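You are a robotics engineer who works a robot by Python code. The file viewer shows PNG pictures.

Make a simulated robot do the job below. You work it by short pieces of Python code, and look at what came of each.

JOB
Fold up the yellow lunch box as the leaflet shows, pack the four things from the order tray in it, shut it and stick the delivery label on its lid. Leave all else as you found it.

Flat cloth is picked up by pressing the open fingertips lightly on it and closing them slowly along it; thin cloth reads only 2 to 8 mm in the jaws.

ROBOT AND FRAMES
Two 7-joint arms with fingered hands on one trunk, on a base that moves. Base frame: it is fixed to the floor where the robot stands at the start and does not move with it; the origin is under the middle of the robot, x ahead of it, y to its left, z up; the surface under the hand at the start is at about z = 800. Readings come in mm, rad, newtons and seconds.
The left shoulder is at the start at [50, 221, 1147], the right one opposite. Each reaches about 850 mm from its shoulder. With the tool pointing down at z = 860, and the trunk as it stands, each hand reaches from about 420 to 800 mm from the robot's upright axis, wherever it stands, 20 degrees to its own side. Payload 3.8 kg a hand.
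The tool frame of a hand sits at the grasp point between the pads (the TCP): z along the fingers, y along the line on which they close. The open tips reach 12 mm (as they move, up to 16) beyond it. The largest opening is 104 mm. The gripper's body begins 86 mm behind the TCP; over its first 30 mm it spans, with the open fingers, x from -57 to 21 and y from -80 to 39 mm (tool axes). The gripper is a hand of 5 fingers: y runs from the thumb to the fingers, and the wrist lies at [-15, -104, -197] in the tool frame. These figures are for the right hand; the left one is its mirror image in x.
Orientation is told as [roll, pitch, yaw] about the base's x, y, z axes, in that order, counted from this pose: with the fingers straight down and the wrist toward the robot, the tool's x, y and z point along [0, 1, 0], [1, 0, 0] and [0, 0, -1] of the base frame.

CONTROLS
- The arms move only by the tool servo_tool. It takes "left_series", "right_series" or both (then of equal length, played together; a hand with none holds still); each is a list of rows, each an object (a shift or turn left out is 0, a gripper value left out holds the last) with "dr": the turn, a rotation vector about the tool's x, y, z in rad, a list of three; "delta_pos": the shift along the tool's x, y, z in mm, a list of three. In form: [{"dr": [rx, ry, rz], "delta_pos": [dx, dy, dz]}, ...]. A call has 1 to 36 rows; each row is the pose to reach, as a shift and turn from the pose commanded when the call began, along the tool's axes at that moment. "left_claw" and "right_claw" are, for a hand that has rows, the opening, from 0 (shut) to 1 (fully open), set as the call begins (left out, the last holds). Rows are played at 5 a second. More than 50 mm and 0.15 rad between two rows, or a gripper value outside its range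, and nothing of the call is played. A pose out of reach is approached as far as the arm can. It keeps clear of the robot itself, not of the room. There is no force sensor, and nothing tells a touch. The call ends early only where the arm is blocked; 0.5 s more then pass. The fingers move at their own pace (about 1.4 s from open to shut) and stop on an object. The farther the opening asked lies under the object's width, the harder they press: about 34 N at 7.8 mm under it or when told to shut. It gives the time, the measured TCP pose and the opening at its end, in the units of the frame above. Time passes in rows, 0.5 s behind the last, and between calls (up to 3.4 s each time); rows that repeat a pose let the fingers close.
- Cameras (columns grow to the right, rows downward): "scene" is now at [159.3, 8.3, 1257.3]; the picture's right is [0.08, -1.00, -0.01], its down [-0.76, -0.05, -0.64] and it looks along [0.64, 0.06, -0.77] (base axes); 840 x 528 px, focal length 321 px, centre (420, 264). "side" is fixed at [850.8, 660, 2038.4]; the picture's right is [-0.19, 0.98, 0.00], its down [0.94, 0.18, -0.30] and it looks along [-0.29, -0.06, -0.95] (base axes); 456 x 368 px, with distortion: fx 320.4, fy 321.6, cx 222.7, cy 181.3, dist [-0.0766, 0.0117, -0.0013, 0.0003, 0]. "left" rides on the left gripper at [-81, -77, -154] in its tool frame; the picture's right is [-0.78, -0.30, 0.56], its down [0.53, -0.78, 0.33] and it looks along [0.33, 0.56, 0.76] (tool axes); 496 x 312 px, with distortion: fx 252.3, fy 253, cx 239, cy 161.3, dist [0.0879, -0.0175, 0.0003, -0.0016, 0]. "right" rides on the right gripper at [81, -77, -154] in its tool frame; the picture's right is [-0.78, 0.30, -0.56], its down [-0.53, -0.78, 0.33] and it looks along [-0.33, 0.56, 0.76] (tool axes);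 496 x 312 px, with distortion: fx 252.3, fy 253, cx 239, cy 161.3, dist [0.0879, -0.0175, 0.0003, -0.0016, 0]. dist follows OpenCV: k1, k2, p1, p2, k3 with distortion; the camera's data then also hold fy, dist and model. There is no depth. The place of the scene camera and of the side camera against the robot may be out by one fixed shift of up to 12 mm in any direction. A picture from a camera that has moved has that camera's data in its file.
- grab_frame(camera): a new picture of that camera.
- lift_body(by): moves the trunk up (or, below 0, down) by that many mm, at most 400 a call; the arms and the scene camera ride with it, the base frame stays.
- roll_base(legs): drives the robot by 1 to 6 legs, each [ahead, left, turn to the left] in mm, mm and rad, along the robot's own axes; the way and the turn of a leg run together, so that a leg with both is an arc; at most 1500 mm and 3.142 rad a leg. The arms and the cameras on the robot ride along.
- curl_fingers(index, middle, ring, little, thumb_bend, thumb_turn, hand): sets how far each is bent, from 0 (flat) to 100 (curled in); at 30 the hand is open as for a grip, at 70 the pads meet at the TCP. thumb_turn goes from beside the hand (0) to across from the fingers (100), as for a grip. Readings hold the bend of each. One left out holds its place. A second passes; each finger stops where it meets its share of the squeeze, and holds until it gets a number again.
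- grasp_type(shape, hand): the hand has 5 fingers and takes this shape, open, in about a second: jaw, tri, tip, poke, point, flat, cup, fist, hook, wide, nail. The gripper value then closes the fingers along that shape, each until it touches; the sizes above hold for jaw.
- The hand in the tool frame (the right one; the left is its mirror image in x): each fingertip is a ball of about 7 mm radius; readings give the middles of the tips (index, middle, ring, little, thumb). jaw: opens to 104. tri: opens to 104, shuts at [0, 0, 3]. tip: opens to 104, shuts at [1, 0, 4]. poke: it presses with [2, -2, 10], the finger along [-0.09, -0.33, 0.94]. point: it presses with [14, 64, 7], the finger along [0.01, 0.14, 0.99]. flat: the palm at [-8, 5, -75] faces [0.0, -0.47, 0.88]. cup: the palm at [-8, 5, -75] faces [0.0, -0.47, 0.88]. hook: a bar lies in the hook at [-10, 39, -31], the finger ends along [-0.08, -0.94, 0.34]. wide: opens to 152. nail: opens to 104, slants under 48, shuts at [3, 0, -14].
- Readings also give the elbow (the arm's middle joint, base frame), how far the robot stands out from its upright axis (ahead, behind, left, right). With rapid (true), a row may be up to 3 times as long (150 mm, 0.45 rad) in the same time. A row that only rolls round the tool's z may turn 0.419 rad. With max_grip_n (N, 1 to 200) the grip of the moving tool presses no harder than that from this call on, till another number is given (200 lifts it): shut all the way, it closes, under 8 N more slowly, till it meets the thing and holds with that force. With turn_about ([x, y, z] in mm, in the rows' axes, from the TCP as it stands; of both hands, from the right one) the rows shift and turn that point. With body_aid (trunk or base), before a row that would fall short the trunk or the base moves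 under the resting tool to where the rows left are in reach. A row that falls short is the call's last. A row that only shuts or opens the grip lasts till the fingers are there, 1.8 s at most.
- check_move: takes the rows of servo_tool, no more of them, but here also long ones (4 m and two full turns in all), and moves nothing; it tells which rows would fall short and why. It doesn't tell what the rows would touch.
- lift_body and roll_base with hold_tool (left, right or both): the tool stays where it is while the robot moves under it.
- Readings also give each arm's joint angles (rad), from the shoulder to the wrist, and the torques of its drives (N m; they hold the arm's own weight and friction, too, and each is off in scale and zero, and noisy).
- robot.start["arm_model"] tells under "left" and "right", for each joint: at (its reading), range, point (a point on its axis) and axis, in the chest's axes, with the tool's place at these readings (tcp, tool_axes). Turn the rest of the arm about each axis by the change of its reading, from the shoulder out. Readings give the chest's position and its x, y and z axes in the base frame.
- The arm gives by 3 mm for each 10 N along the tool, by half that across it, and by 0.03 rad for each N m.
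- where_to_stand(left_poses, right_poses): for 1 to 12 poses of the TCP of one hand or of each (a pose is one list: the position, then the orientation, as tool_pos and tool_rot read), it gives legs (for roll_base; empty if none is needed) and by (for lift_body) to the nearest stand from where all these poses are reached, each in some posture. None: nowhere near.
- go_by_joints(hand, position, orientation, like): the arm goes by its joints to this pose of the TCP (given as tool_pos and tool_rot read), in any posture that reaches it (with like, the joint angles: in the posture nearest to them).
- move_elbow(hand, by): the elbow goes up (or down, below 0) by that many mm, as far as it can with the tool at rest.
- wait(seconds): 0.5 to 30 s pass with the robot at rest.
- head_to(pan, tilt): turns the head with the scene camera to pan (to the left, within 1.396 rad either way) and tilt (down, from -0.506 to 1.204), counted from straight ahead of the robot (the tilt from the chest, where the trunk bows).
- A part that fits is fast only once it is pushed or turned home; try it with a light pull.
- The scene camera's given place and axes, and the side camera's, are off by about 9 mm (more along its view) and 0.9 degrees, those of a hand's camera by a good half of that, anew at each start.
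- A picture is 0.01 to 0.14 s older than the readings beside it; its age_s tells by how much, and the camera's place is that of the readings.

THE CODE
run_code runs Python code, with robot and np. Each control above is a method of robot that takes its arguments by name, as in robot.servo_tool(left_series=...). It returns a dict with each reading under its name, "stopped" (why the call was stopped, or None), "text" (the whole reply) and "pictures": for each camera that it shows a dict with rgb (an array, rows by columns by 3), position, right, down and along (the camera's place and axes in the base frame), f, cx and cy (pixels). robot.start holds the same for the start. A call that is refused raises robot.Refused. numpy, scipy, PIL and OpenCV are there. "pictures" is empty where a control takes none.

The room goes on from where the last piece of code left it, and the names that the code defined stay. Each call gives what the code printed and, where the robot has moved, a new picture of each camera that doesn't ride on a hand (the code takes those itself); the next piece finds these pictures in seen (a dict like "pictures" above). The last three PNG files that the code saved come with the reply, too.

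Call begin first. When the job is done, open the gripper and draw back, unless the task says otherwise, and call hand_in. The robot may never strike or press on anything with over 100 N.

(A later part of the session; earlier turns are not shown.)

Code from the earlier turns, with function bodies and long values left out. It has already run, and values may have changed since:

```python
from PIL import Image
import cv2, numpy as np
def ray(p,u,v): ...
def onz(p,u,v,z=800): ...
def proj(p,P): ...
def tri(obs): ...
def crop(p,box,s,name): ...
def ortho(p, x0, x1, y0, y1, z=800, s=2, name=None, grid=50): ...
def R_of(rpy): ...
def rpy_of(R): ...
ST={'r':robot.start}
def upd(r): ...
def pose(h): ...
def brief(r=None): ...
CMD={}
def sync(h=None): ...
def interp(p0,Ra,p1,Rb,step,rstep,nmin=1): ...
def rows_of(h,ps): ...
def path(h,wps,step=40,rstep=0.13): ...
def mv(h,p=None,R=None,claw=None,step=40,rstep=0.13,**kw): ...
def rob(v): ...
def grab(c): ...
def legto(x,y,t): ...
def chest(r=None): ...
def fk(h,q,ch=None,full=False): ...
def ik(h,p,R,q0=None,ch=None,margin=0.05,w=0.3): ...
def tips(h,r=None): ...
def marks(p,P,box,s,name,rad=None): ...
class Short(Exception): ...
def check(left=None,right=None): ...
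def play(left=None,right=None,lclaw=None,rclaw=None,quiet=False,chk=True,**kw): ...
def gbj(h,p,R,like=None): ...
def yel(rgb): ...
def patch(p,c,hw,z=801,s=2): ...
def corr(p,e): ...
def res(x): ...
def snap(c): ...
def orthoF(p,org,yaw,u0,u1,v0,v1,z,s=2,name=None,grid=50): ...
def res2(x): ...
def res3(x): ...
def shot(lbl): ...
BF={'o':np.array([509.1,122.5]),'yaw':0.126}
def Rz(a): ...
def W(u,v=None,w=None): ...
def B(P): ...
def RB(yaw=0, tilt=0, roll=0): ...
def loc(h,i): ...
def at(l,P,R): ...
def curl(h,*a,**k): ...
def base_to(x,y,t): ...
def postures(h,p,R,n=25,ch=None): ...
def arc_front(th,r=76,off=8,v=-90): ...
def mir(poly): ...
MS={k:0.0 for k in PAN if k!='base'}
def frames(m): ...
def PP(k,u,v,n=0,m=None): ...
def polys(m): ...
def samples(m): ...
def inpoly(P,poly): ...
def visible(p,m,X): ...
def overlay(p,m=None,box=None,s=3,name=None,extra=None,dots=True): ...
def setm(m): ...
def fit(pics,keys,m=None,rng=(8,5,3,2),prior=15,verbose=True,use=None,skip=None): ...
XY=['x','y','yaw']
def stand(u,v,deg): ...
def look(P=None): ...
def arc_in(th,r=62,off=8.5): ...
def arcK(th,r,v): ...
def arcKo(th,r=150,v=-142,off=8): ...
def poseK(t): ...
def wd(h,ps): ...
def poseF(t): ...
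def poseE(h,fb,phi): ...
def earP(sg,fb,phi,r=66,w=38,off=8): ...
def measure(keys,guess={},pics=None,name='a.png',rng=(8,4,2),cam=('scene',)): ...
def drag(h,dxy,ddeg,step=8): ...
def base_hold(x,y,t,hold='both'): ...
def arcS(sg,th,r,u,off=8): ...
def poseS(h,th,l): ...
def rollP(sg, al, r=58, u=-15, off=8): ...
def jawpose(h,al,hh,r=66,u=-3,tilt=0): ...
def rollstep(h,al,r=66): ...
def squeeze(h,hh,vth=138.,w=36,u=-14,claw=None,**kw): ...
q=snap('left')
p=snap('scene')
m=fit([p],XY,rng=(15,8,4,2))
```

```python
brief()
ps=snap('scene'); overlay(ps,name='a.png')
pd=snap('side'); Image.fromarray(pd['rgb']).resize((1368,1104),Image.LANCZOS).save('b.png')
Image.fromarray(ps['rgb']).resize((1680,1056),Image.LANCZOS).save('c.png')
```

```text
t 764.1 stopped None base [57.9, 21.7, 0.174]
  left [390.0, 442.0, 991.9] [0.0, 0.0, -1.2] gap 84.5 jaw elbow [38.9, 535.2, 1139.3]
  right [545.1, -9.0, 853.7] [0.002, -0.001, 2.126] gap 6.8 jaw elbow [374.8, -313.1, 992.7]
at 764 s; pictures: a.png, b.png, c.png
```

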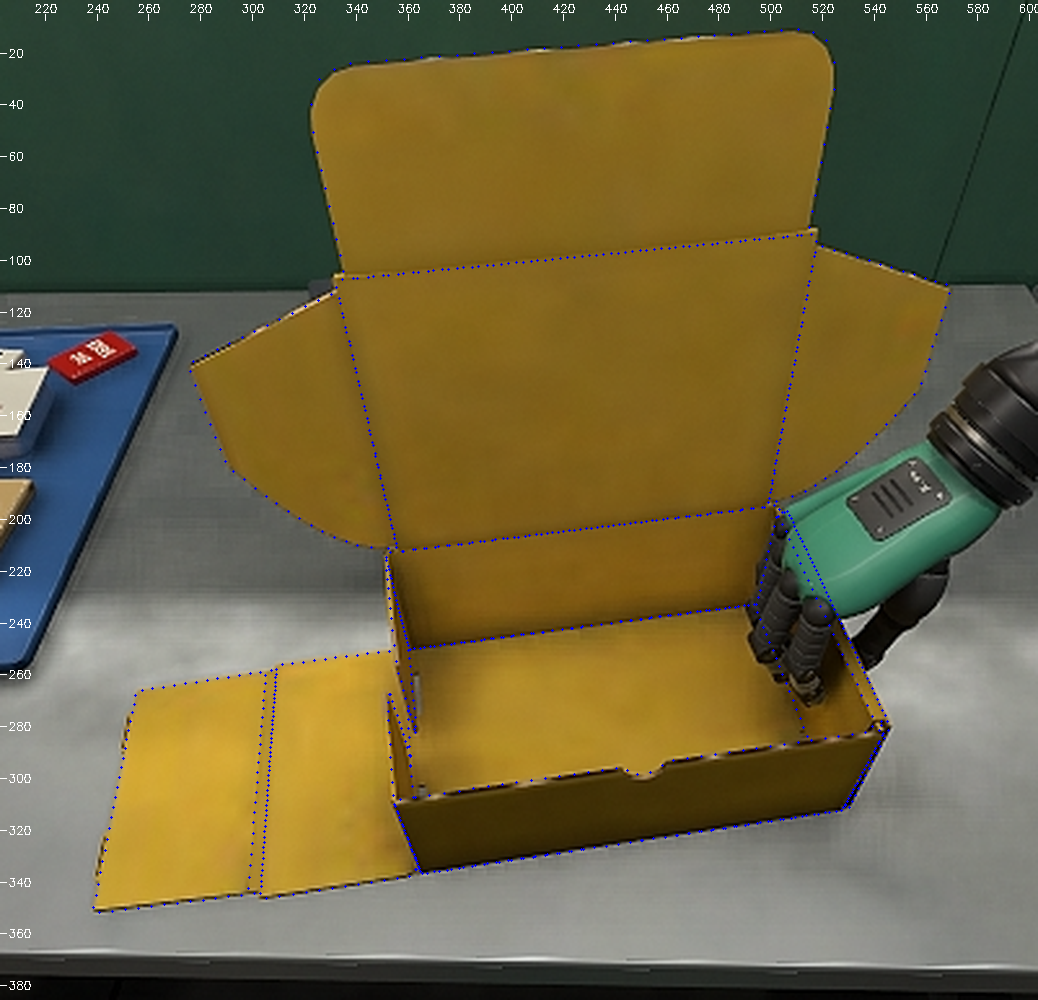

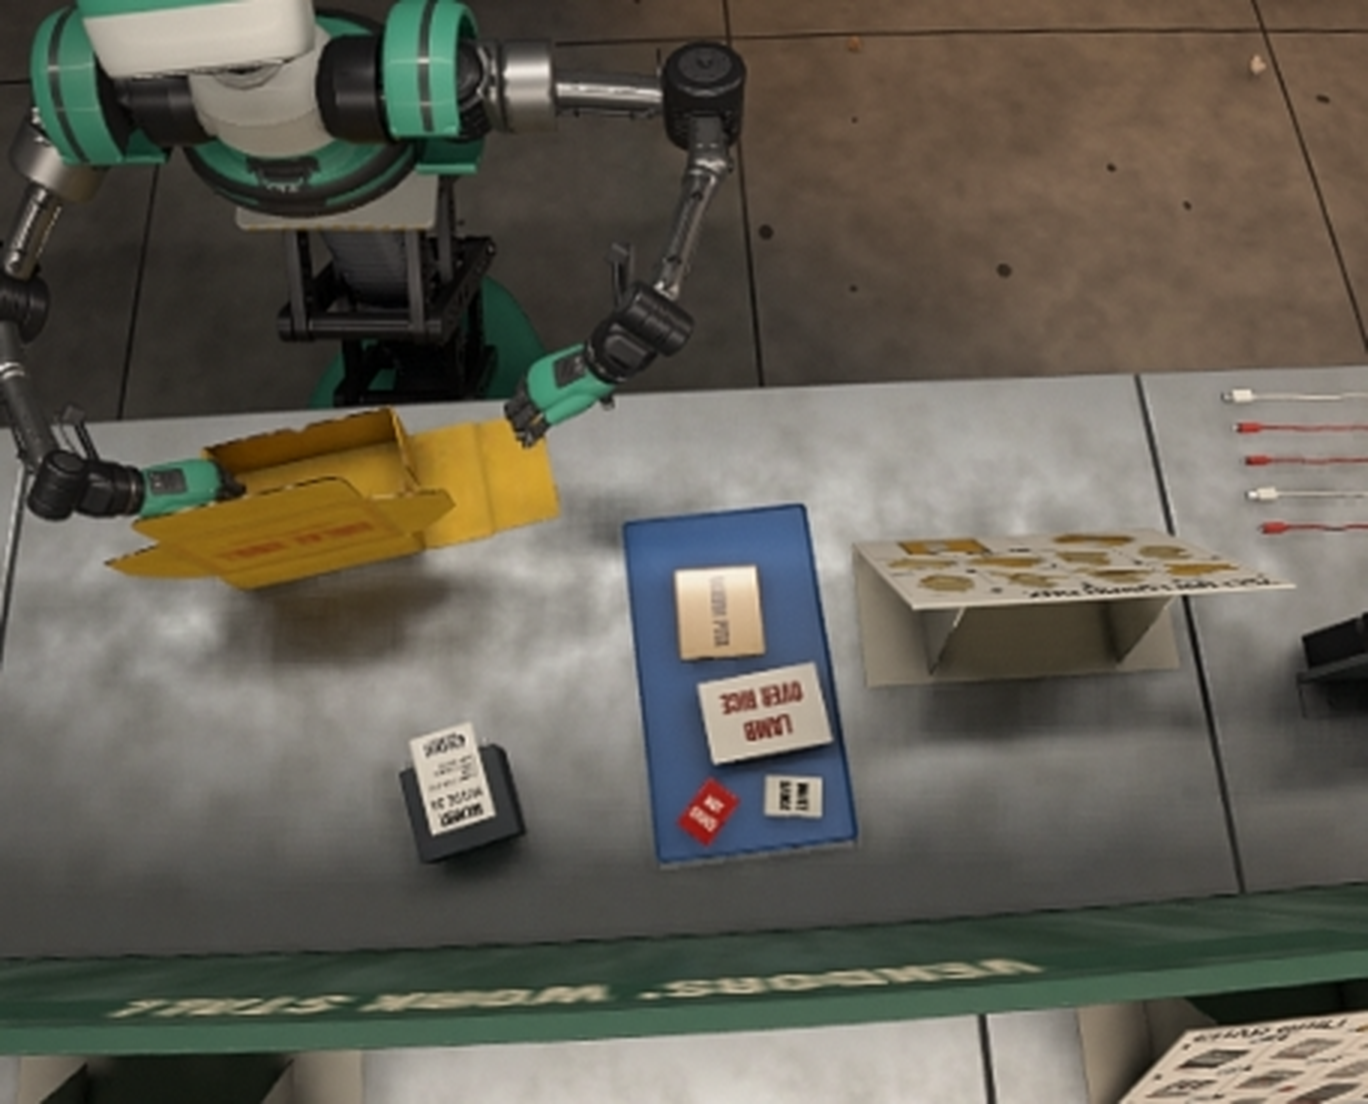

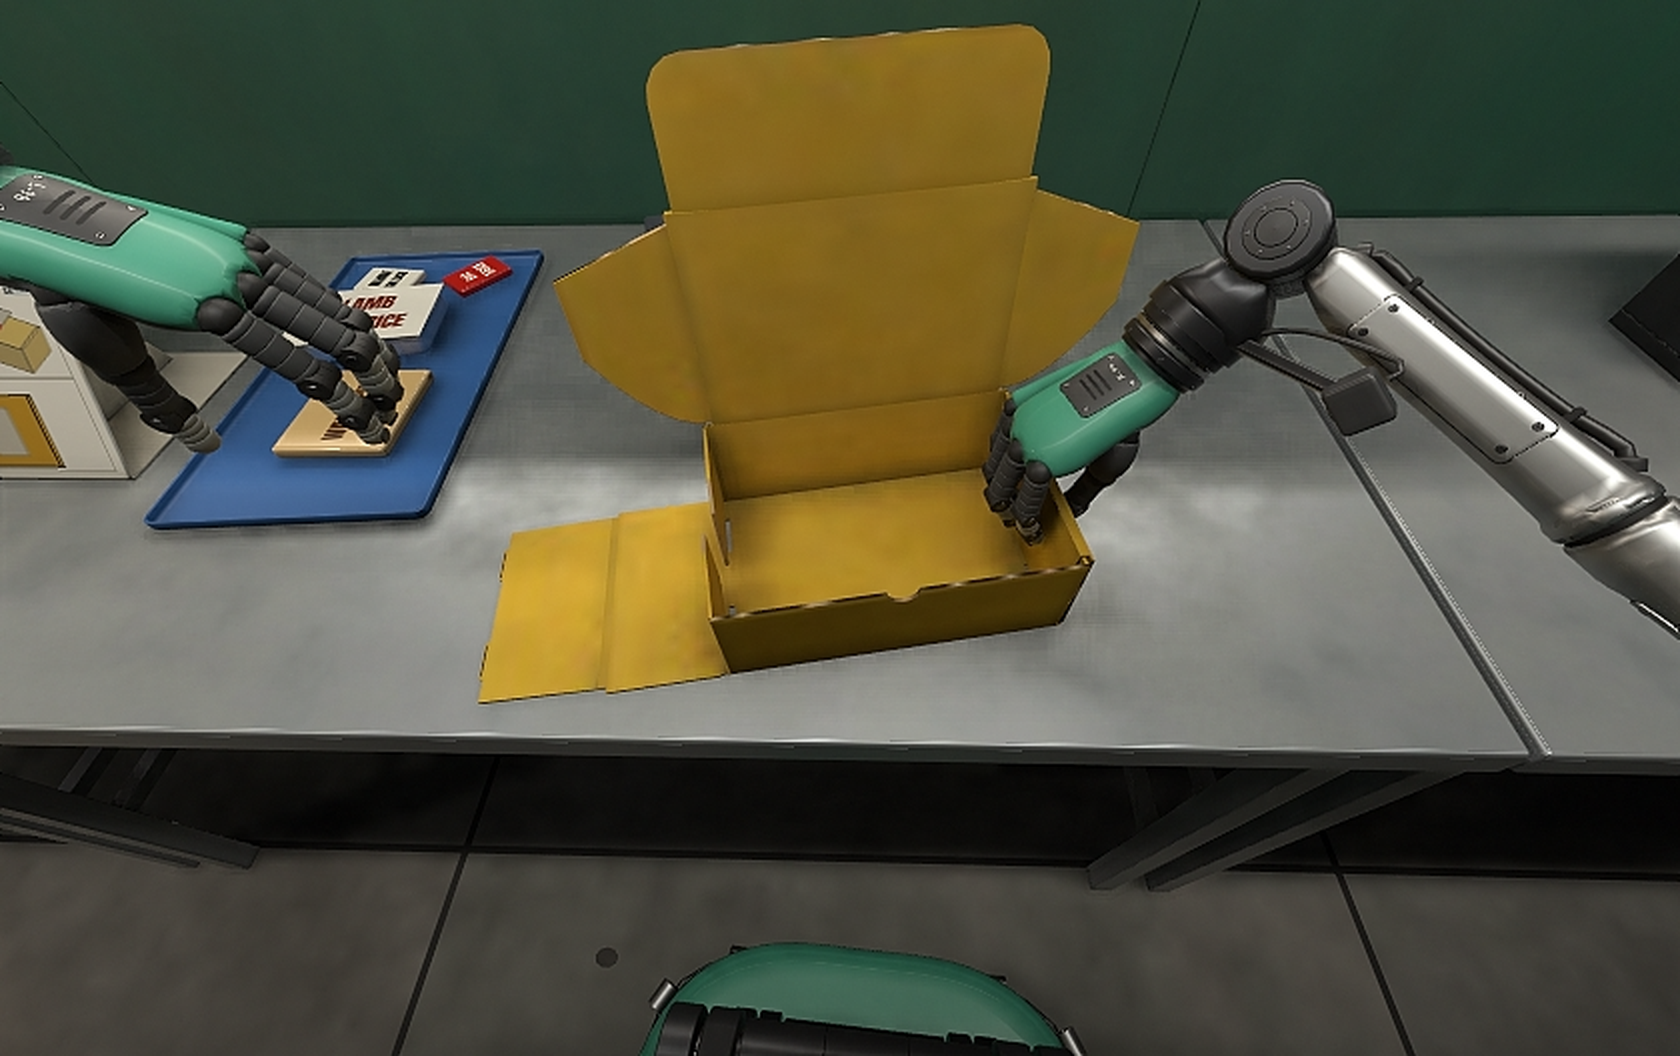

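```python
NT=np.array([0.972,0.235])
def edge(P): return float(NT@np.array(P)[:2]-369)
play(right=[CMD['right']]*3,rclaw=0.0)
drag('right',-25*NT,0)
ps=snap('scene')
m=fit([ps],XY,dict(MS),rng=(14,8,4,2)); setm(m); overlay(ps,name='a.png')
print(edge(W(0,0,0)),edge(W(-79.5,311,0)),edge(W(-85,129,0)))
```

```text
right [544.6  -8.9 854. ] [0.002, -0.001, 2.126] err [-0.5 -0.4  1.5] 0.004 gap 4.1 q [1.05, 0.66, -0.85, 1.58, 1.66, -1.58, -1.21]
right [519.1 -12.5 852.1] [-0.001, -0.001, 2.125] err [-1.7  1.9 -0.4] 0.005 gap 3.7 q [0.99, 0.72, -0.84, 1.7, 1.66, -1.56, -1.16]
{'x': 490.9, 'y': 112.5, 'yaw': 23.3} med 0.39
134.54933399794595 3.508220880252736 28.92238198261026
at 766 s; pictures: scene, side, a.png
```

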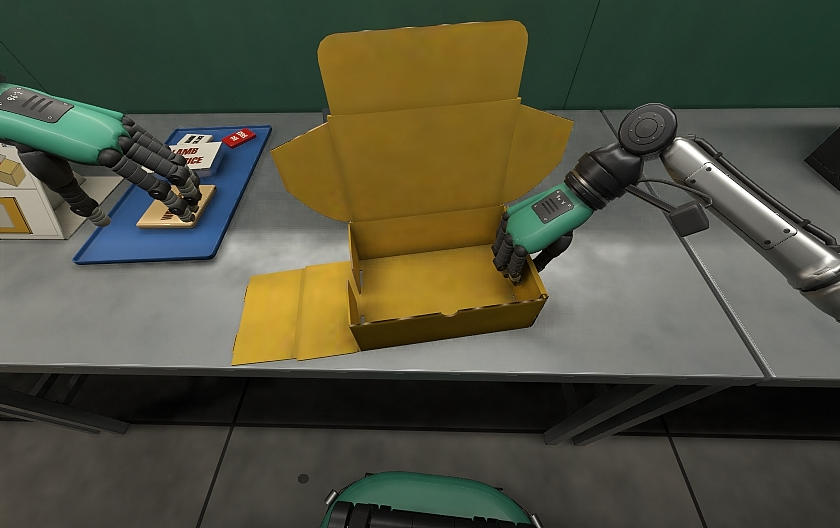

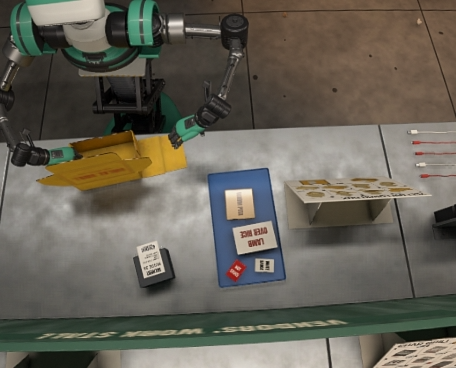

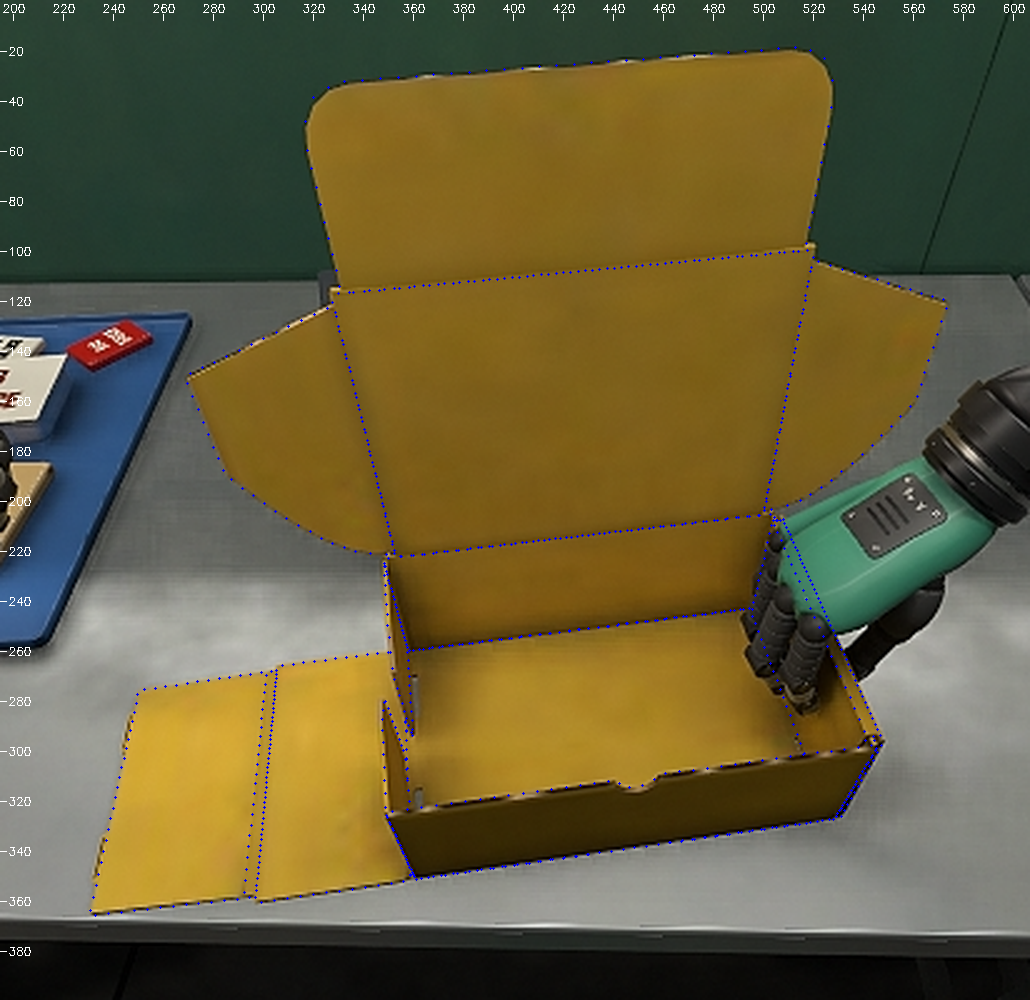

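```python
drag('right',-10*NT,4)
ps=snap('scene')
m=fit([ps],XY,dict(MS),rng=(14,8,4,2)); setm(m); overlay(ps,name='a.png')
print(edge(W(0,0,0)),edge(W(-79.5,311,0)),edge(W(-85,129,0)),edge(W(-72,302,0)))
```

```text
right [518.9 -13.  852.1] [0.001, -0.005, 2.19] err [-1.   1.3 -0.4] 0.010 gap 3.6 q [1.01, 0.7, -0.85, 1.67, 1.68, -1.6, -1.22]
{'x': 489.1, 'y': 111.9, 'yaw': 23.9} med 0.39
132.67118094896176 -1.4403331638692407 25.866051408641397 7.555390613679549
at 767 s; pictures: scene, side, a.png
```

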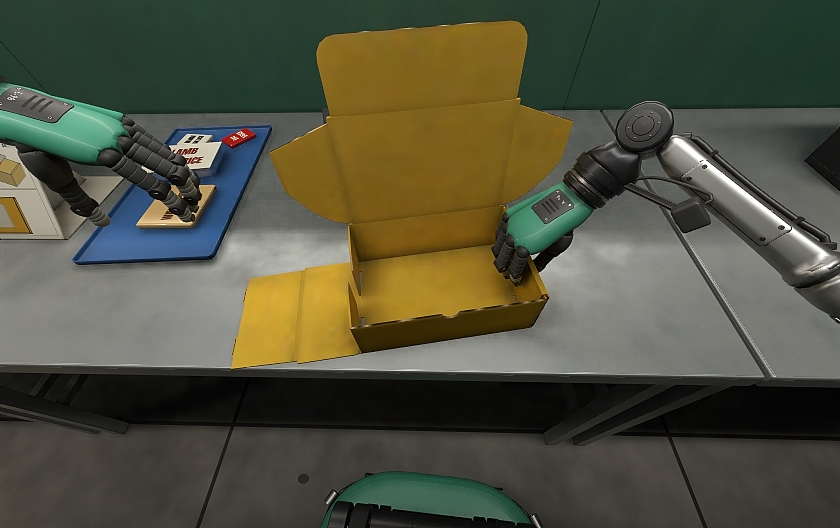

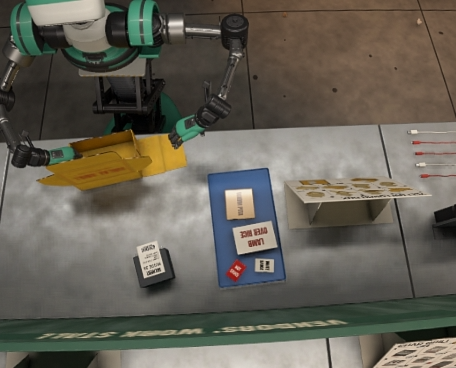

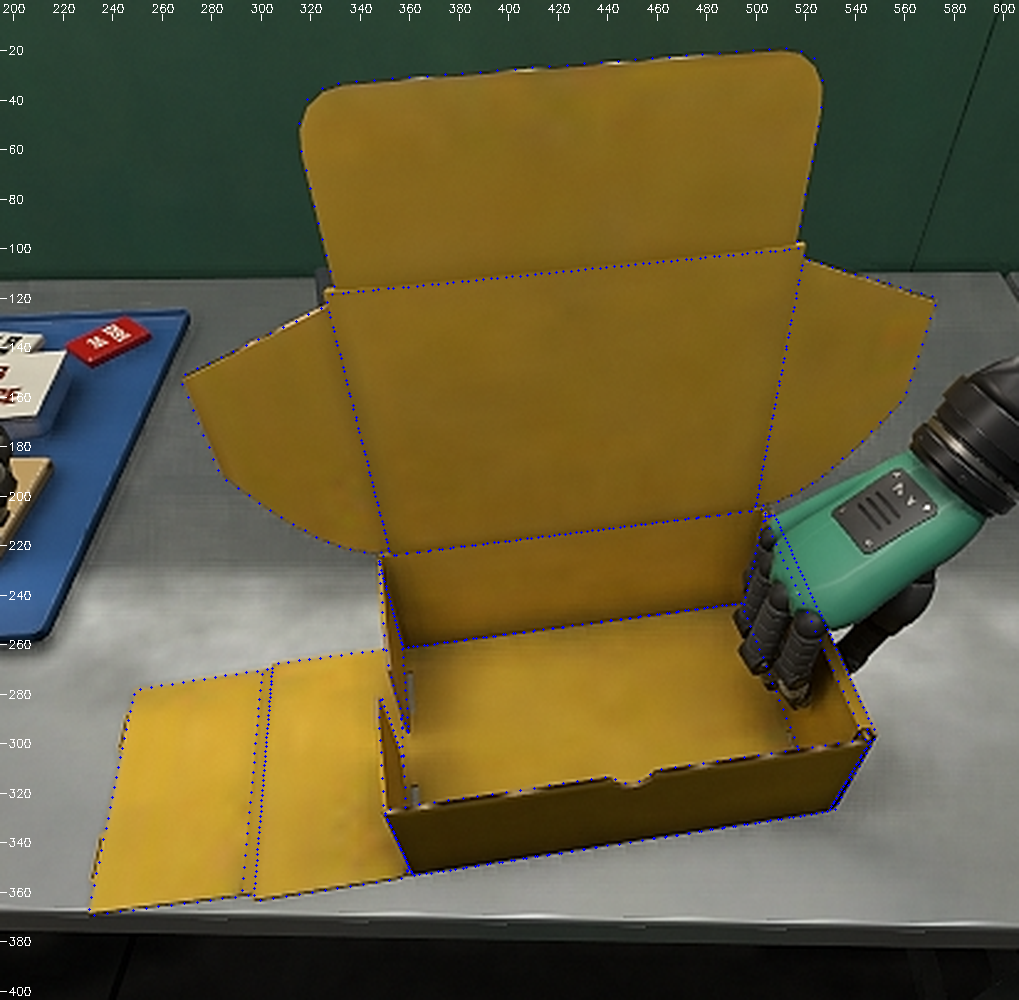

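```python
drag('right',-22*NT,0)
ps=snap('scene')
m=fit([ps],XY,dict(MS),rng=(14,8,4,2)); setm(m); overlay(ps,name='a.png')
print(edge(W(0,0,0)),edge(W(-79.5,311,0)),edge(W(-85,129,0)),edge(W(-72,302,0)))
```

```text
right [498.4 -20.4 851.6] [0.001, -0.003, 2.195] err [-0.1 -0.9 -0.9] 0.005 gap 3.6 q [0.98, 0.76, -0.85, 1.77, 1.69, -1.57, -1.19]
{'x': 463.3, 'y': 103.3, 'yaw': 26.1} med 0.4
105.64415707255665 -39.139173680466286 -5.207545709953877 -29.87259690603986
at 768 s; pictures: scene, side, a.png
```

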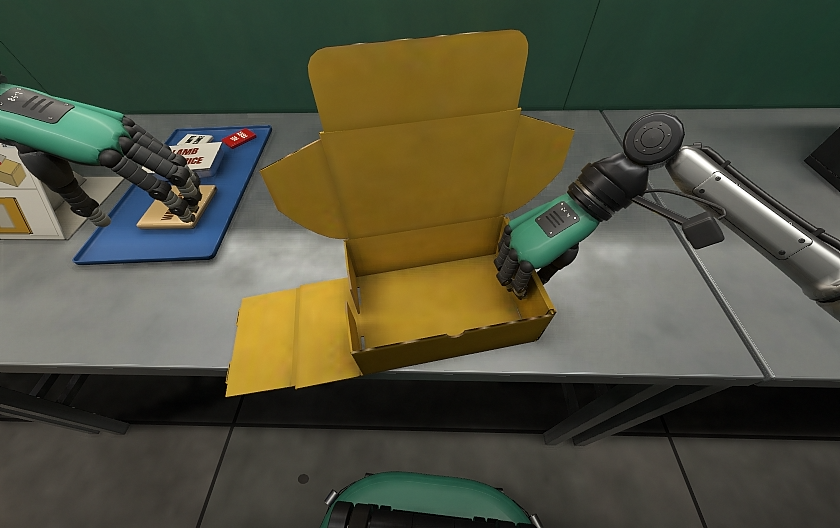

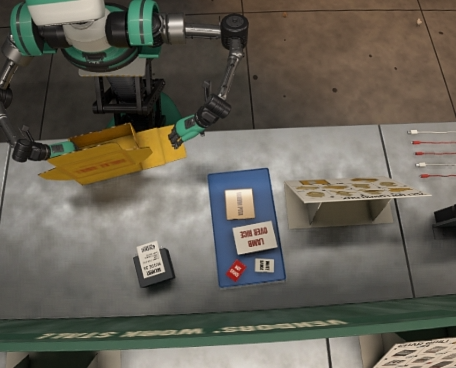

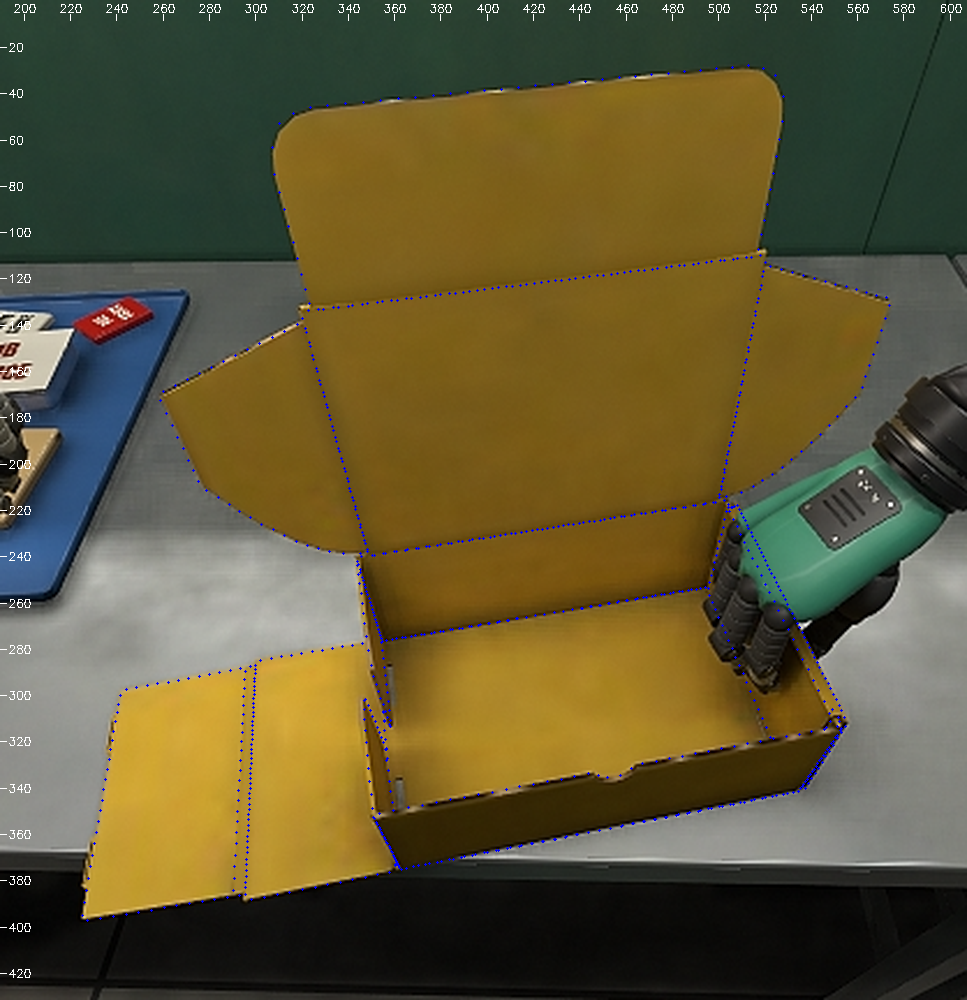

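```python
play(right=[CMD['right']]*4,rclaw=0.3)
p,R=CMD['right']
mv('right',p+[0,0,85],R,step=15)
mv('right',W(-25,-60,160),RB(88),claw=0.8)
ps=snap('scene')
m=fit([ps],XY,dict(MS),rng=(8,4,2)); setm(m)
print(W(-480,-25,0), B(pose('left')[0]))
base_hold(*W(-480,-25,0)[:2],BF['yaw'],hold='right')
look(W(0,60,60)); ps=snap('scene'); m=fit([ps],XY,dict(MS),rng=(14,8,4,2)); setm(m); overlay(ps,name='a.png'); brief()
print(edge(W(0,0,0)),edge(W(-79.5,311,0)),edge(W(-85,129,0)),edge(W(-72,302,0)),B(pose('left')[0]),B(pose('right')[0]))
```

```text
right [498.3 -20.2 851.6] [0.001, -0.003, 2.197] err [-0.2 -0.7 -0.9] 0.004 gap 30.4 q [0.98, 0.76, -0.85, 1.77, 1.69, -1.57, -1.19]
right [498.  -19.7 939.7] [0.001, -0.002, 2.197] err [-0.5 -0.2  2.2] 0.003 gap 30.4 q [1.11, 0.74, -0.78, 1.81, 1.8, -1.7, -1.05]
right [466.1  37.3 961.7] [0.002, 0.001, 1.992] err [-1.1 -1.2  1.2] 0.003 gap 85.5 q [1.14, 0.67, -0.8, 1.95, 1.7, -1.58, -0.68]
{'x': 463.2, 'y': 103.0, 'yaw': 26.2} med 0.4
[  43.3 -131.   800.5] [ 83.5 336.8 191.5]
base [42.9, -134.4, 0.455] None
{'x': 464.8, 'y': 103.8, 'yaw': 26.2} med 0.39
t 779.1 stopped None base [43.0, -134.4, 0.453]
  left [242.0, 366.7, 991.2] [0.0, -0.004, -0.916] gap 84.5 jaw elbow [-120.1, 362.5, 1140.2]
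  right [464.9, 37.5, 961.4] [0.001, -0.002, 1.992] gap 86.5 jaw elbow [457.2, -345.6, 1020.9]
107.21739490262843 -38.11544982862415 -3.8405893530471644 -28.835134646860297 [-84.  334.3 190.7] [-29.2 -59.5 160.9]
at 779 s; pictures: scene, side, a.png
```

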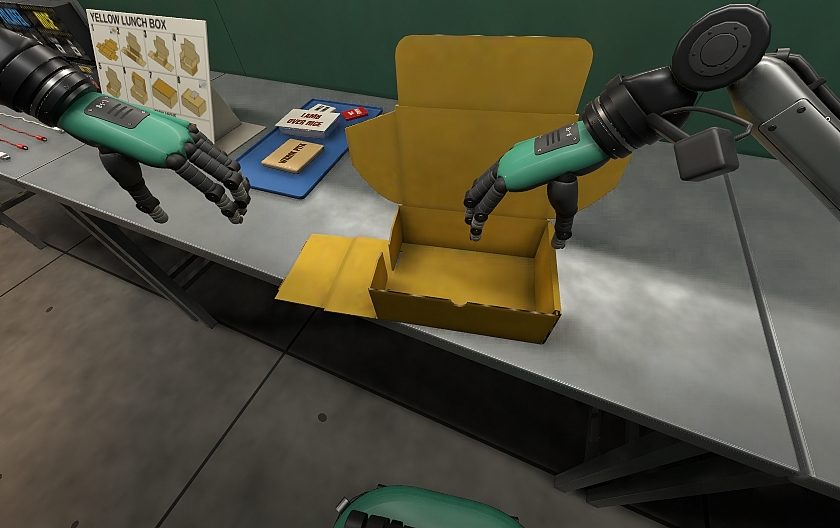

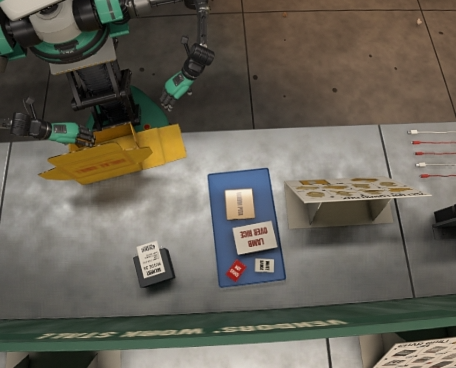

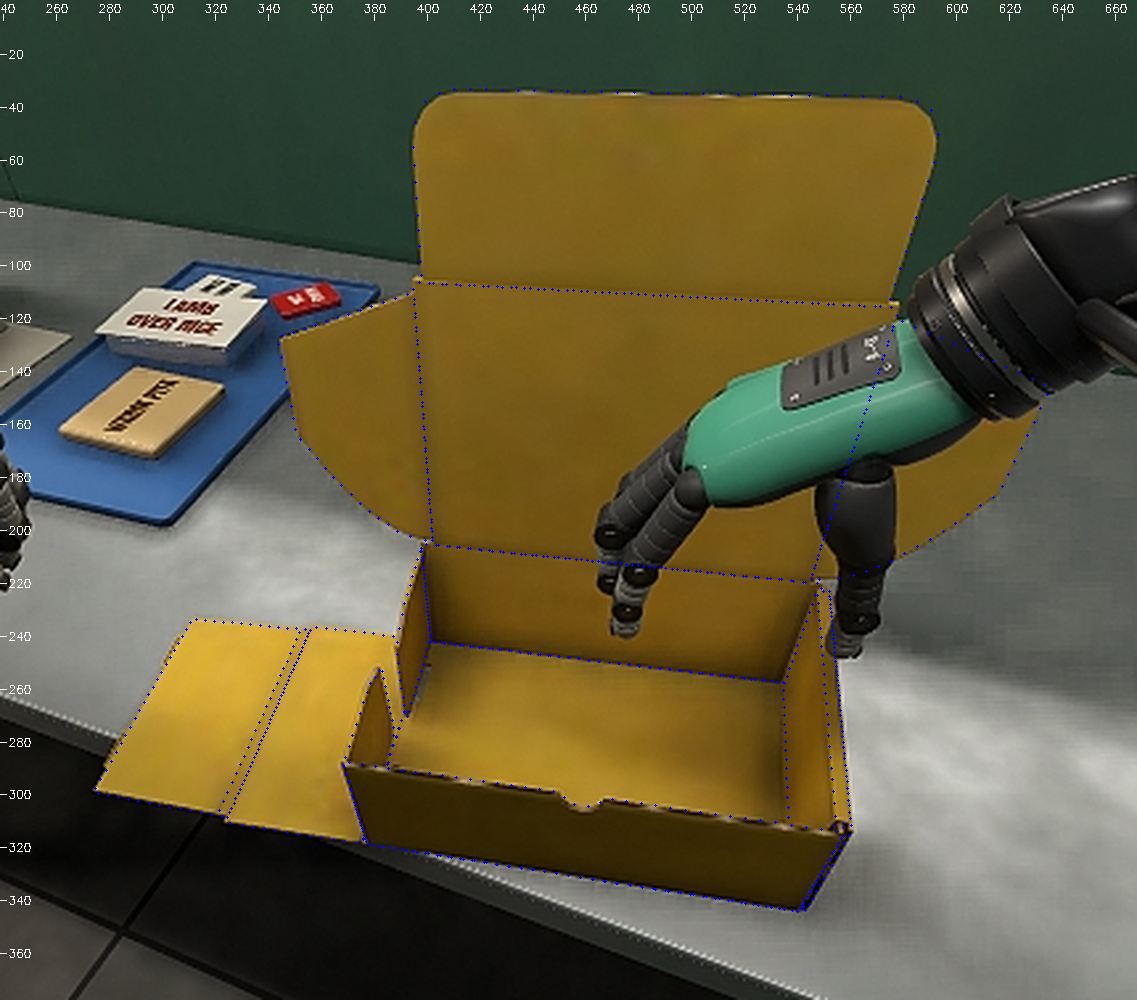

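```python
mv('right',W(-15,-42,130),RB(88))
mv('right',W(-15,-42,15),RB(88),step=15)
mv('right',W(-15,-42,6),RB(88),step=3)
curl('left',10,100,100,100,100,100)
li=loc('left',0); print(li)
ps_=[at(li,W(-135,325,120),RB(-55,22)),at(li,W(-125,322,-16),RB(-55,22)),at(li,W(-72,302,-17),RB(-55,22))]+[poseS('left',t,li) for t in (16,30,50,70,88)]+[at(li,rollP(1,a,r=55,u=-22),RB(-80,np.interp(a,[0,90],[10,-20]))) for a in (5,45,95)]
print(wd('left',ps_)); print(check(left=path('left',ps_)))
```

```text
right [469.7  60.1 928.8] [0.002, -0.001, 1.992] err [-0.2  0.6 -1.7] 0.002 gap 86.5 q [1.17, 0.57, -0.9, 1.78, 1.49, -1.42, -0.53]
right [470.9  59.3 816.1] [0.002, -0.002, 1.992] err [ 1.  -0.2  0.6] 0.003 gap 86.5 q [0.98, 0.57, -0.97, 1.71, 1.38, -1.24, -0.68]
right [469.   58.6 813.4] [-0.004, -0.006, 1.99] err [-0.9 -0.9  6.9] 0.008 gap 83.2 q [0.98, 0.57, -0.97, 1.71, 1.37, -1.23, -0.68]
left [10.0, 100.0, 100.0, 99.0, 100.0, 93.0] [[-9.7, 85.4, -12.7], [8.8, -5.9, -58.0], [25.0, -10.5, -63.8], [35.4, -12.1, -65.2], [-12.1, 36.0, -33.7]]
[ -9.7  85.4 -12.7]
[400, 459, 469, 443, 466, 485, 452, 426, 422, 407, 411]
(False, 'left hand would fall short: row 11 (row 11: joint 3, 5 at its end (1 is at the shoulder); short by 11.0 mm and 0.0 rad; another posture of the arm reaches the last pose; with body_aid the robot looks for a place from which the rows are in reach)')
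at 788 s; pictures: scene, side
```

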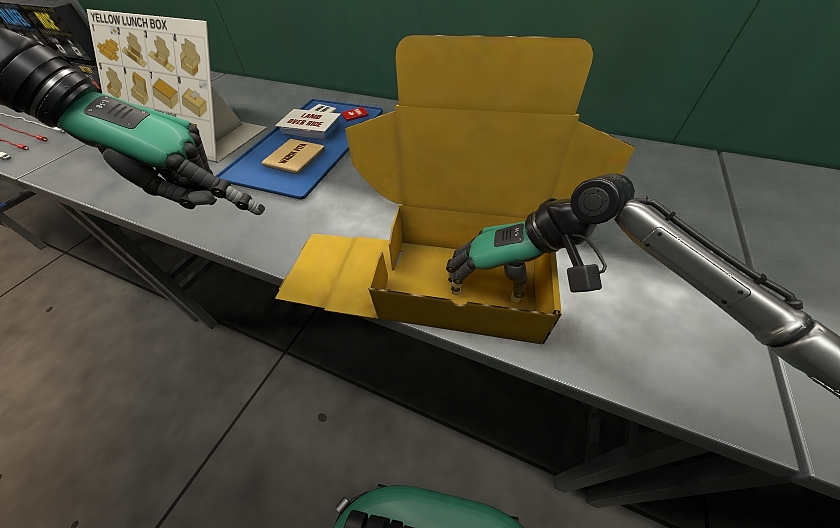

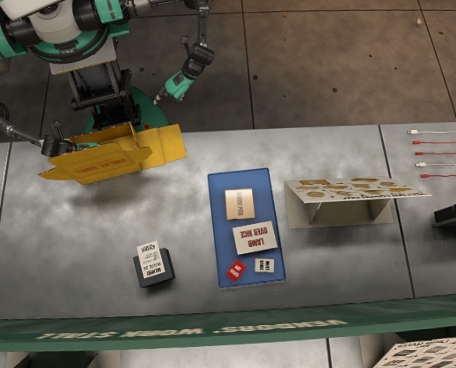

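```python
print(ST['r']['left_joint angles'],ST['r']['right_joint angles'])
print([j['range'] for j in robot.start['arm_model']['left']['joints']] if 'joints' in robot.start['arm_model']['left'] else robot.start['arm_model']['left'])
for k in (0,2,7,10):
    print(k); postures('left',*ps_[k])
```

```text
[1.452, 1.614, -1.136, 1.855, 2.208, -1.431, -1.122] [0.979, 0.571, -0.976, 1.707, 1.365, -1.236, -0.677]
{'at': [0.42202, 0.98489, 0.51819, 2.08514, 1.1205, -1.89647, 0.18186], 'range': [[-1.15192, 2.96706], [-0.40143, 2.56563], [-2.56563, 2.56563], [0.03491, 2.51327], [-2.86234, 2.86234], [-2.00713, 2.00713], [-3.00197, 3.00197]], 'point': [[39.7, 152.0, 0.2], [39.7, 221.0, 0.3], [59.6, 294.0, -43.9], [124.3, 472.4, -125.4], [184.5, 479.8, -34.7], [280.6, 441.6, 162.9], [319.6, 441.6, 124.1]], 'axis': [[0.0, -1.0, -0.0001], [0.9121, 0.0, 0.4099], [-0.2267, -0.8332, 0.5043], [0.7485, -0.4803, -0.4572], [-0.431, 0.1715, -0.8859], [-0.1279, -0.9835, -0.1282], [-0.7084, 0.0001, 0.7058]], 'slides': [False, False, False, False, False, False, False], 'tcp': [411.8, 426.6, -17.7], 'tool_axes': [[0.0001, 1.0, 0.0], [0.99, -0.0001, 0.141], [0.141, 0.0, -0.99]]}
0
2
7
10
at 788 s; pictures: none, as the robot has not moved
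```

```python
for k in (0,2,7,10):
    print(k); 
    for x in postures('left',*ps_[k])[:12:2]: print('  ',x)
print(postures('left',*CMD['left'])[:8])
```

```text
0
   (0.51, [-0.52, 0.69, 0.94, 1.94, 1.95, -1.5, -1.23], [-202.0, 222.0, 956.0])
   (0.45, [0.62, 2.12, -1.26, 1.94, 0.17, 0.94, 0.93], [-167.0, 306.0, 1250.0])
   (0.41, [0.41, 2.16, -1.15, 1.94, 0.33, 0.96, 0.8], [-142.0, 311.0, 1270.0])
   (0.36, [2.06, 2.2, -2.05, 1.94, 2.35, -1.16, -1.47], [-242.0, 255.0, 1069.0])
   (0.29, [0.12, 2.25, -1.03, 1.94, -2.57, -1.04, -2.53], [-95.0, 318.0, 1294.0])
   (0.18, [0.26, 2.2, -1.08, 1.94, -2.68, -1.0, -2.44], [-118.0, 315.0, 1284.0])
2
   (0.89, [0.95, 1.62, -1.6, 1.63, -0.0, 0.77, 0.94], [-127.0, 358.0, 1121.0])
   (0.89, [-0.03, 1.66, -0.68, 1.63, 0.13, 0.78, 0.85], [-114.0, 364.0, 1133.0])
   (0.64, [-0.22, 0.62, 0.52, 1.63, 1.73, -1.37, -1.46], [-141.0, 226.0, 908.0])
   (0.49, [-0.12, 0.48, 0.61, 1.63, 1.57, -1.52, -1.45], [-113.0, 205.0, 883.0])
   (0.38, [-0.77, 1.33, 0.32, 1.63, -0.43, 0.82, 1.23], [-160.0, 334.0, 1073.0])
   (0.28, [-0.75, 2.03, -0.32, 1.63, -2.35, -0.94, -2.72], [-23.0, 379.0, 1184.0])
7
   (0.69, [1.42, 1.38, -1.33, 1.83, -0.9, 1.09, 1.98], [-57.0, 379.0, 1112.0])
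   (0.69, [0.86, 1.3, -0.69, 1.83, -1.05, 1.2, 2.06], [-57.0, 373.0, 1072.0])
   (0.34, [0.5, 0.78, 0.0, 1.83, 1.63, -1.67, -0.94], [-10.0, 318.0, 946.0])
   (0.33, [0.5, 0.77, 0.01, 1.83, 1.62, -1.68, -0.94], [-8.0, 316.0, 944.0])
   (0.16, [-0.38, 2.41, -0.03, 1.83, 0.29, 0.85, 1.13], [29.0, 327.0, 1302.0])
   (0.11, [-1.04, 1.78, 1.04, 1.83, 2.4, -1.0, -1.26], [-53.0, 380.0, 1149.0])
10
   (0.38, [1.77, 0.99, -1.6, 1.89, -1.4, 1.31, 2.62], [58.0, 377.0, 1138.0])
   (0.36, [1.16, 0.86, -0.87, 1.89, 1.45, -1.65, -0.51], [68.0, 358.0, 1037.0])
   (0.24, [1.03, 0.77, -0.69, 1.89, 1.35, -1.76, -0.53], [75.0, 342.0, 1005.0])
   (0.1, [0.91, 0.64, -0.51, 1.89, 1.21, -1.91, -0.57], [88.0, 317.0, 970.0])
   (0.1, [0.91, 0.64, -0.51, 1.89, 1.21, -1.91, -0.57], [88.0, 317.0, 970.0])
   (0.1, [0.91, 0.64, -0.51, 1.89, 1.21, -1.91, -0.57], [88.0, 317.0, 970.0])
[(0.6, [0.94, 1.64, -0.65, 1.85, 2.24, -1.4, -1.15], [-122.0, 360.0, 1149.0]), (0.59, [1.12, 1.63, -0.82, 1.85, 2.23, -1.42, -1.14], [-122.0, 360.0, 1145.0]), (0.59, [0.76, 1.66, -0.49, 1.85, 2.27, -1.39, -1.17], [-123.0, 359.0, 1157.0]), (0.58, [1.33, 1.62, -1.03, 1.85, -0.93, 1.43, 2.01], [-121.0, 361.0, 1141.0]), (0.52, [-0.3, 1.5, 0.66, 1.85, 2.15, -1.49, -1.09], [-118.0, 362.0, 1119.0]), (0.47, [0.02, 1.45, 0.38, 1.85, 2.1, -1.53, -1.06], [-114.0, 362.0, 1103.0]), (0.31, [0.13, 2.25, -0.3, 1.85, -0.22, 1.1, 1.48], [-80.0, 313.0, 1308.0]), (0.22, [2.51, -0.18, 2.17, 1.85, 1.16, 1.65, 0.47], [202.0, 160.0, 1325.0])]
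at 788 s; pictures: none, as the robot has not moved
```

```python
def jway(h,q1,n=9,l=(0,0,0)):
    q0=np.array(ST['r'][h+'_joint angles']); out=[]
    for t in np.linspace(0,1,n):
        p,R=fk(h,q0+(np.array(q1)-q0)*t); out.append(B(p+R@np.array(l,float)).round())
    return np.array(out)
P0=at(li,W(-150,340,150),RB(-60,20))
q1,e=ik('left',*P0,[-0.1,0.9,0.5,1.94,2.0,-1.4,-1.25]); print(q1,e)
J=jway('left',q1,l=li); print(J)
if J[:,2].min()>100 and J[:,1].min()>250 and J[:,1].max()<480:
    gbj('left',*P0,like=q1)
    print(check(left=path('left',ps_)))
```

```text
[-0.4  0.7  1.   1.9  1.9 -1.7 -1.2] 0.000289995506931183
[[ -77.  247.  205.]
 [ -76.  213.  207.]
 [ -78.  184.  210.]
 [ -80.  168.  214.]
 [ -82.  168.  215.]
 [ -84.  187.  210.]
 [ -92.  224.  196.]
 [-111.  277.  175.]
 [-150.  340.  150.]]
at 788 s; pictures: none, as the robot has not moved
```

```python
mv('left',*at(li,W(-150,370,200),RB(-65,15)))
P0=at(li,W(-150,370,190),RB(-60,20))
q1,e=ik('left',*P0,[0.1,1.0,0.3,1.94,2.0,-1.4,-1.25]); print(q1,e)
J=jway('left',q1,l=li); print(J)
if J[:,2].min()>120 and J[:,1].min()>200 and J[:,1].max()<480:
    gbj('left',*P0,like=q1)
    print(check(left=path('left',ps_)))
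```

```text
left [112.6 424.3 966.3] [0.006, -0.264, -0.676] err [ 1.2 -2.6  0.2] 0.007 gap 38.1 q [1.44, 2.05, -1.41, 1.77, 2.6, -1.36, -1.58]
[-0.3  0.8  1.1  1.8  1.9 -1.9 -1.1] 0.00039740108344571624
[[-151.  367.  199.]
 [-130.  324.  211.]
 [-116.  280.  218.]
 [-108.  243.  225.]
 [-103.  222.  232.]
 [-100.  225.  237.]
 [-100.  252.  233.]
 [-113.  303.  217.]
 [-150.  370.  190.]]
left None [108.9, 419.5, 950.1] [0.002, -0.352, -0.588] [-0.408, 0.841, 1.082, 1.791, 2.033, -1.754, -1.175]
(True, 'every row is in reach')
at 793 s; pictures: scene, side
```

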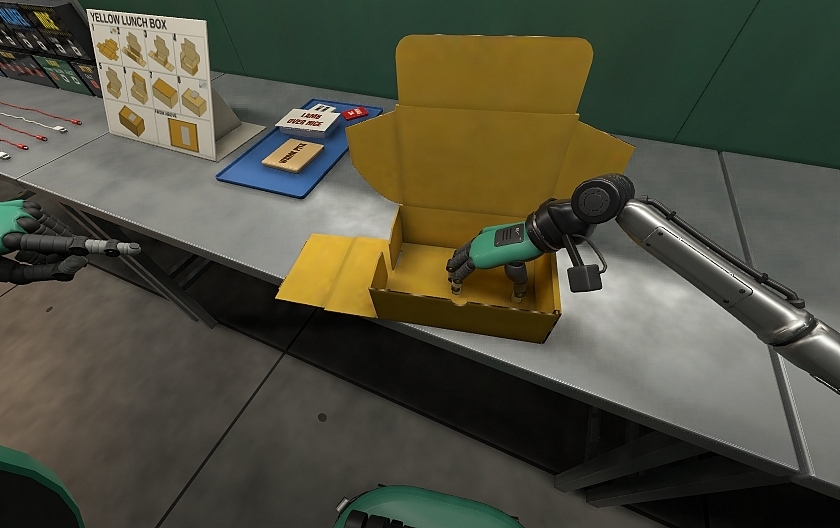

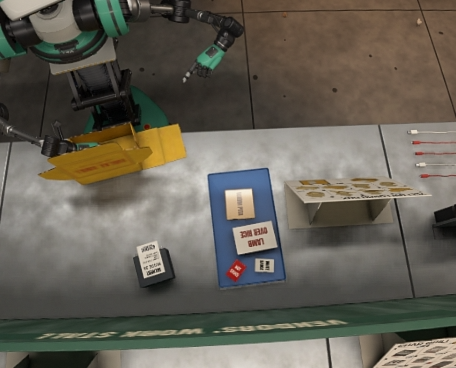

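```python
li=loc('left',0); print(li)
play(left=path('left',[at(li,W(-135,325,120),RB(-55,22)),at(li,W(-125,322,-16),RB(-55,22))],step=30))
play(left=path('left',[at(li,W(-68,299,-17),RB(-55,22))],step=12))
print(B(tips('left')), edge(tips('left')[0]))
play(left=path('left',[at(li,W(-68,299,12),RB(-55,22)),at(li,W(-61,294,22),RB(-55,22))],step=5))
print(B(tips('left')))
ps=snap('scene'); overlay(ps,dict(MS,Ol=9),name='a.png',extra=tips('left')[:1],box=(200,150,580,380),s=3.5)
```

```text
[ -9.7  85.4 -12.7]
left [148.6 383.5 741.4] [-0.005, -0.382, -0.509] err [-1.5  1.5  0.7] 0.009 gap 38.1 q [-0.35, 0.57, 0.66, 1.66, 1.76, -1.46, -1.52]
left [209.9 387.4 737.6] [-0.006, -0.378, -0.506] err [-1.5  0.9 -2.1] 0.010 gap 38.1 q [-0.2, 0.62, 0.51, 1.62, 1.72, -1.37, -1.45]
[[ -69.   300.2  -19.5]
 [-111.5  394.3  -11.2]
 [-101.9  408.8   -7.6]
 [ -92.7  415.3   -4.5]
 [-101.5  343.   -18.2]] -25.476142937337613
left [220.8 384.3 777.3] [-0.006, -0.378, -0.508] err [ 0.9 -0.8 -1.4] 0.011 gap 42.6 q [-0.2, 0.65, 0.54, 1.72, 1.73, -1.38, -1.34]
[[ -59.3  288.    28.9]
 [-103.1  386.7   28.5]
 [ -93.4  401.2   32.1]
 [ -84.2  407.6   35.2]
 [ -93.1  335.4   21.5]]
at 799 s; pictures: scene, side, a.png
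```

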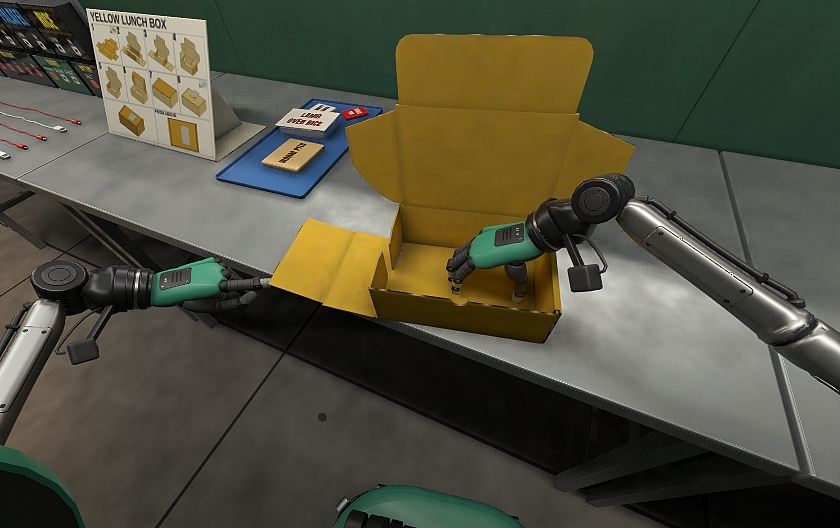

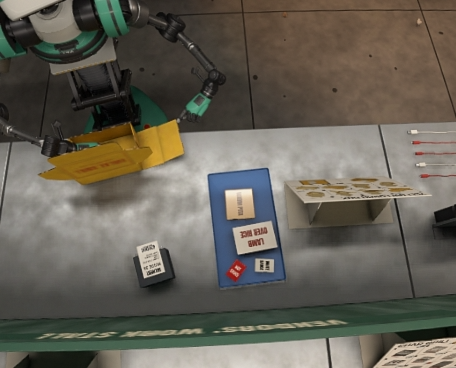

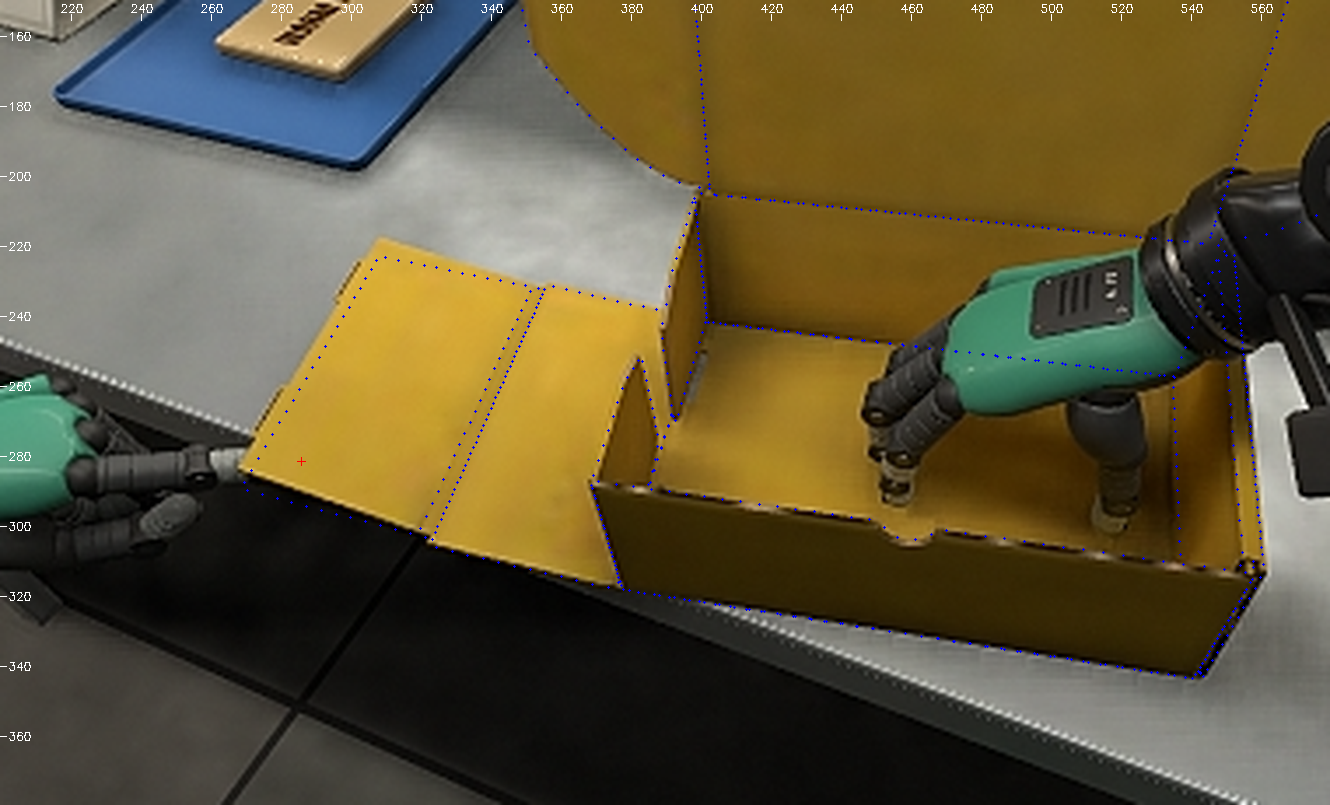

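```python
li=loc('left',0); print(li,ST['r']['left_bend'])
play(left=path('left',[poseS('left',t,li) for t in (16,22,28)],step=10))
li=loc('left',0); print(li,B(tips('left')[0]))
play(left=path('left',[poseS('left',t,li) for t in (34,40,45,50)],step=10))
li=loc('left',0); print(li,B(tips('left')[0]))
ps=snap('scene'); overlay(ps,dict(MS,Ol=50),name='a.png',extra=tips('left')[:1],box=(200,100,580,380),s=3.5)
```

```text
[-11.2  92.8 -19.1] [3.0, 100.0, 100.0, 100.0, 100.0, 93.0]
left [251.  388.6 815.6] [0.0, -0.359, -0.694] err [-0.8  1.5 -1.9] 0.005 gap 42.2 q [-0.0, 0.79, 0.4, 1.63, 1.78, -1.51, -1.33]
[ -9.7  91.6 -18. ] [-42.8 273.5  64.1]
left [302.3 368.5 861. ] [-0.003, -0.326, -0.941] err [ 0.5 -0.1 -0.2] 0.005 gap 42.4 q [0.36, 0.85, 0.1, 1.53, 1.8, -1.66, -1.32]
[-10.2  91.5 -18.7] [-25.2 228.1 107.5]
at 803 s; pictures: scene, side, a.png
```

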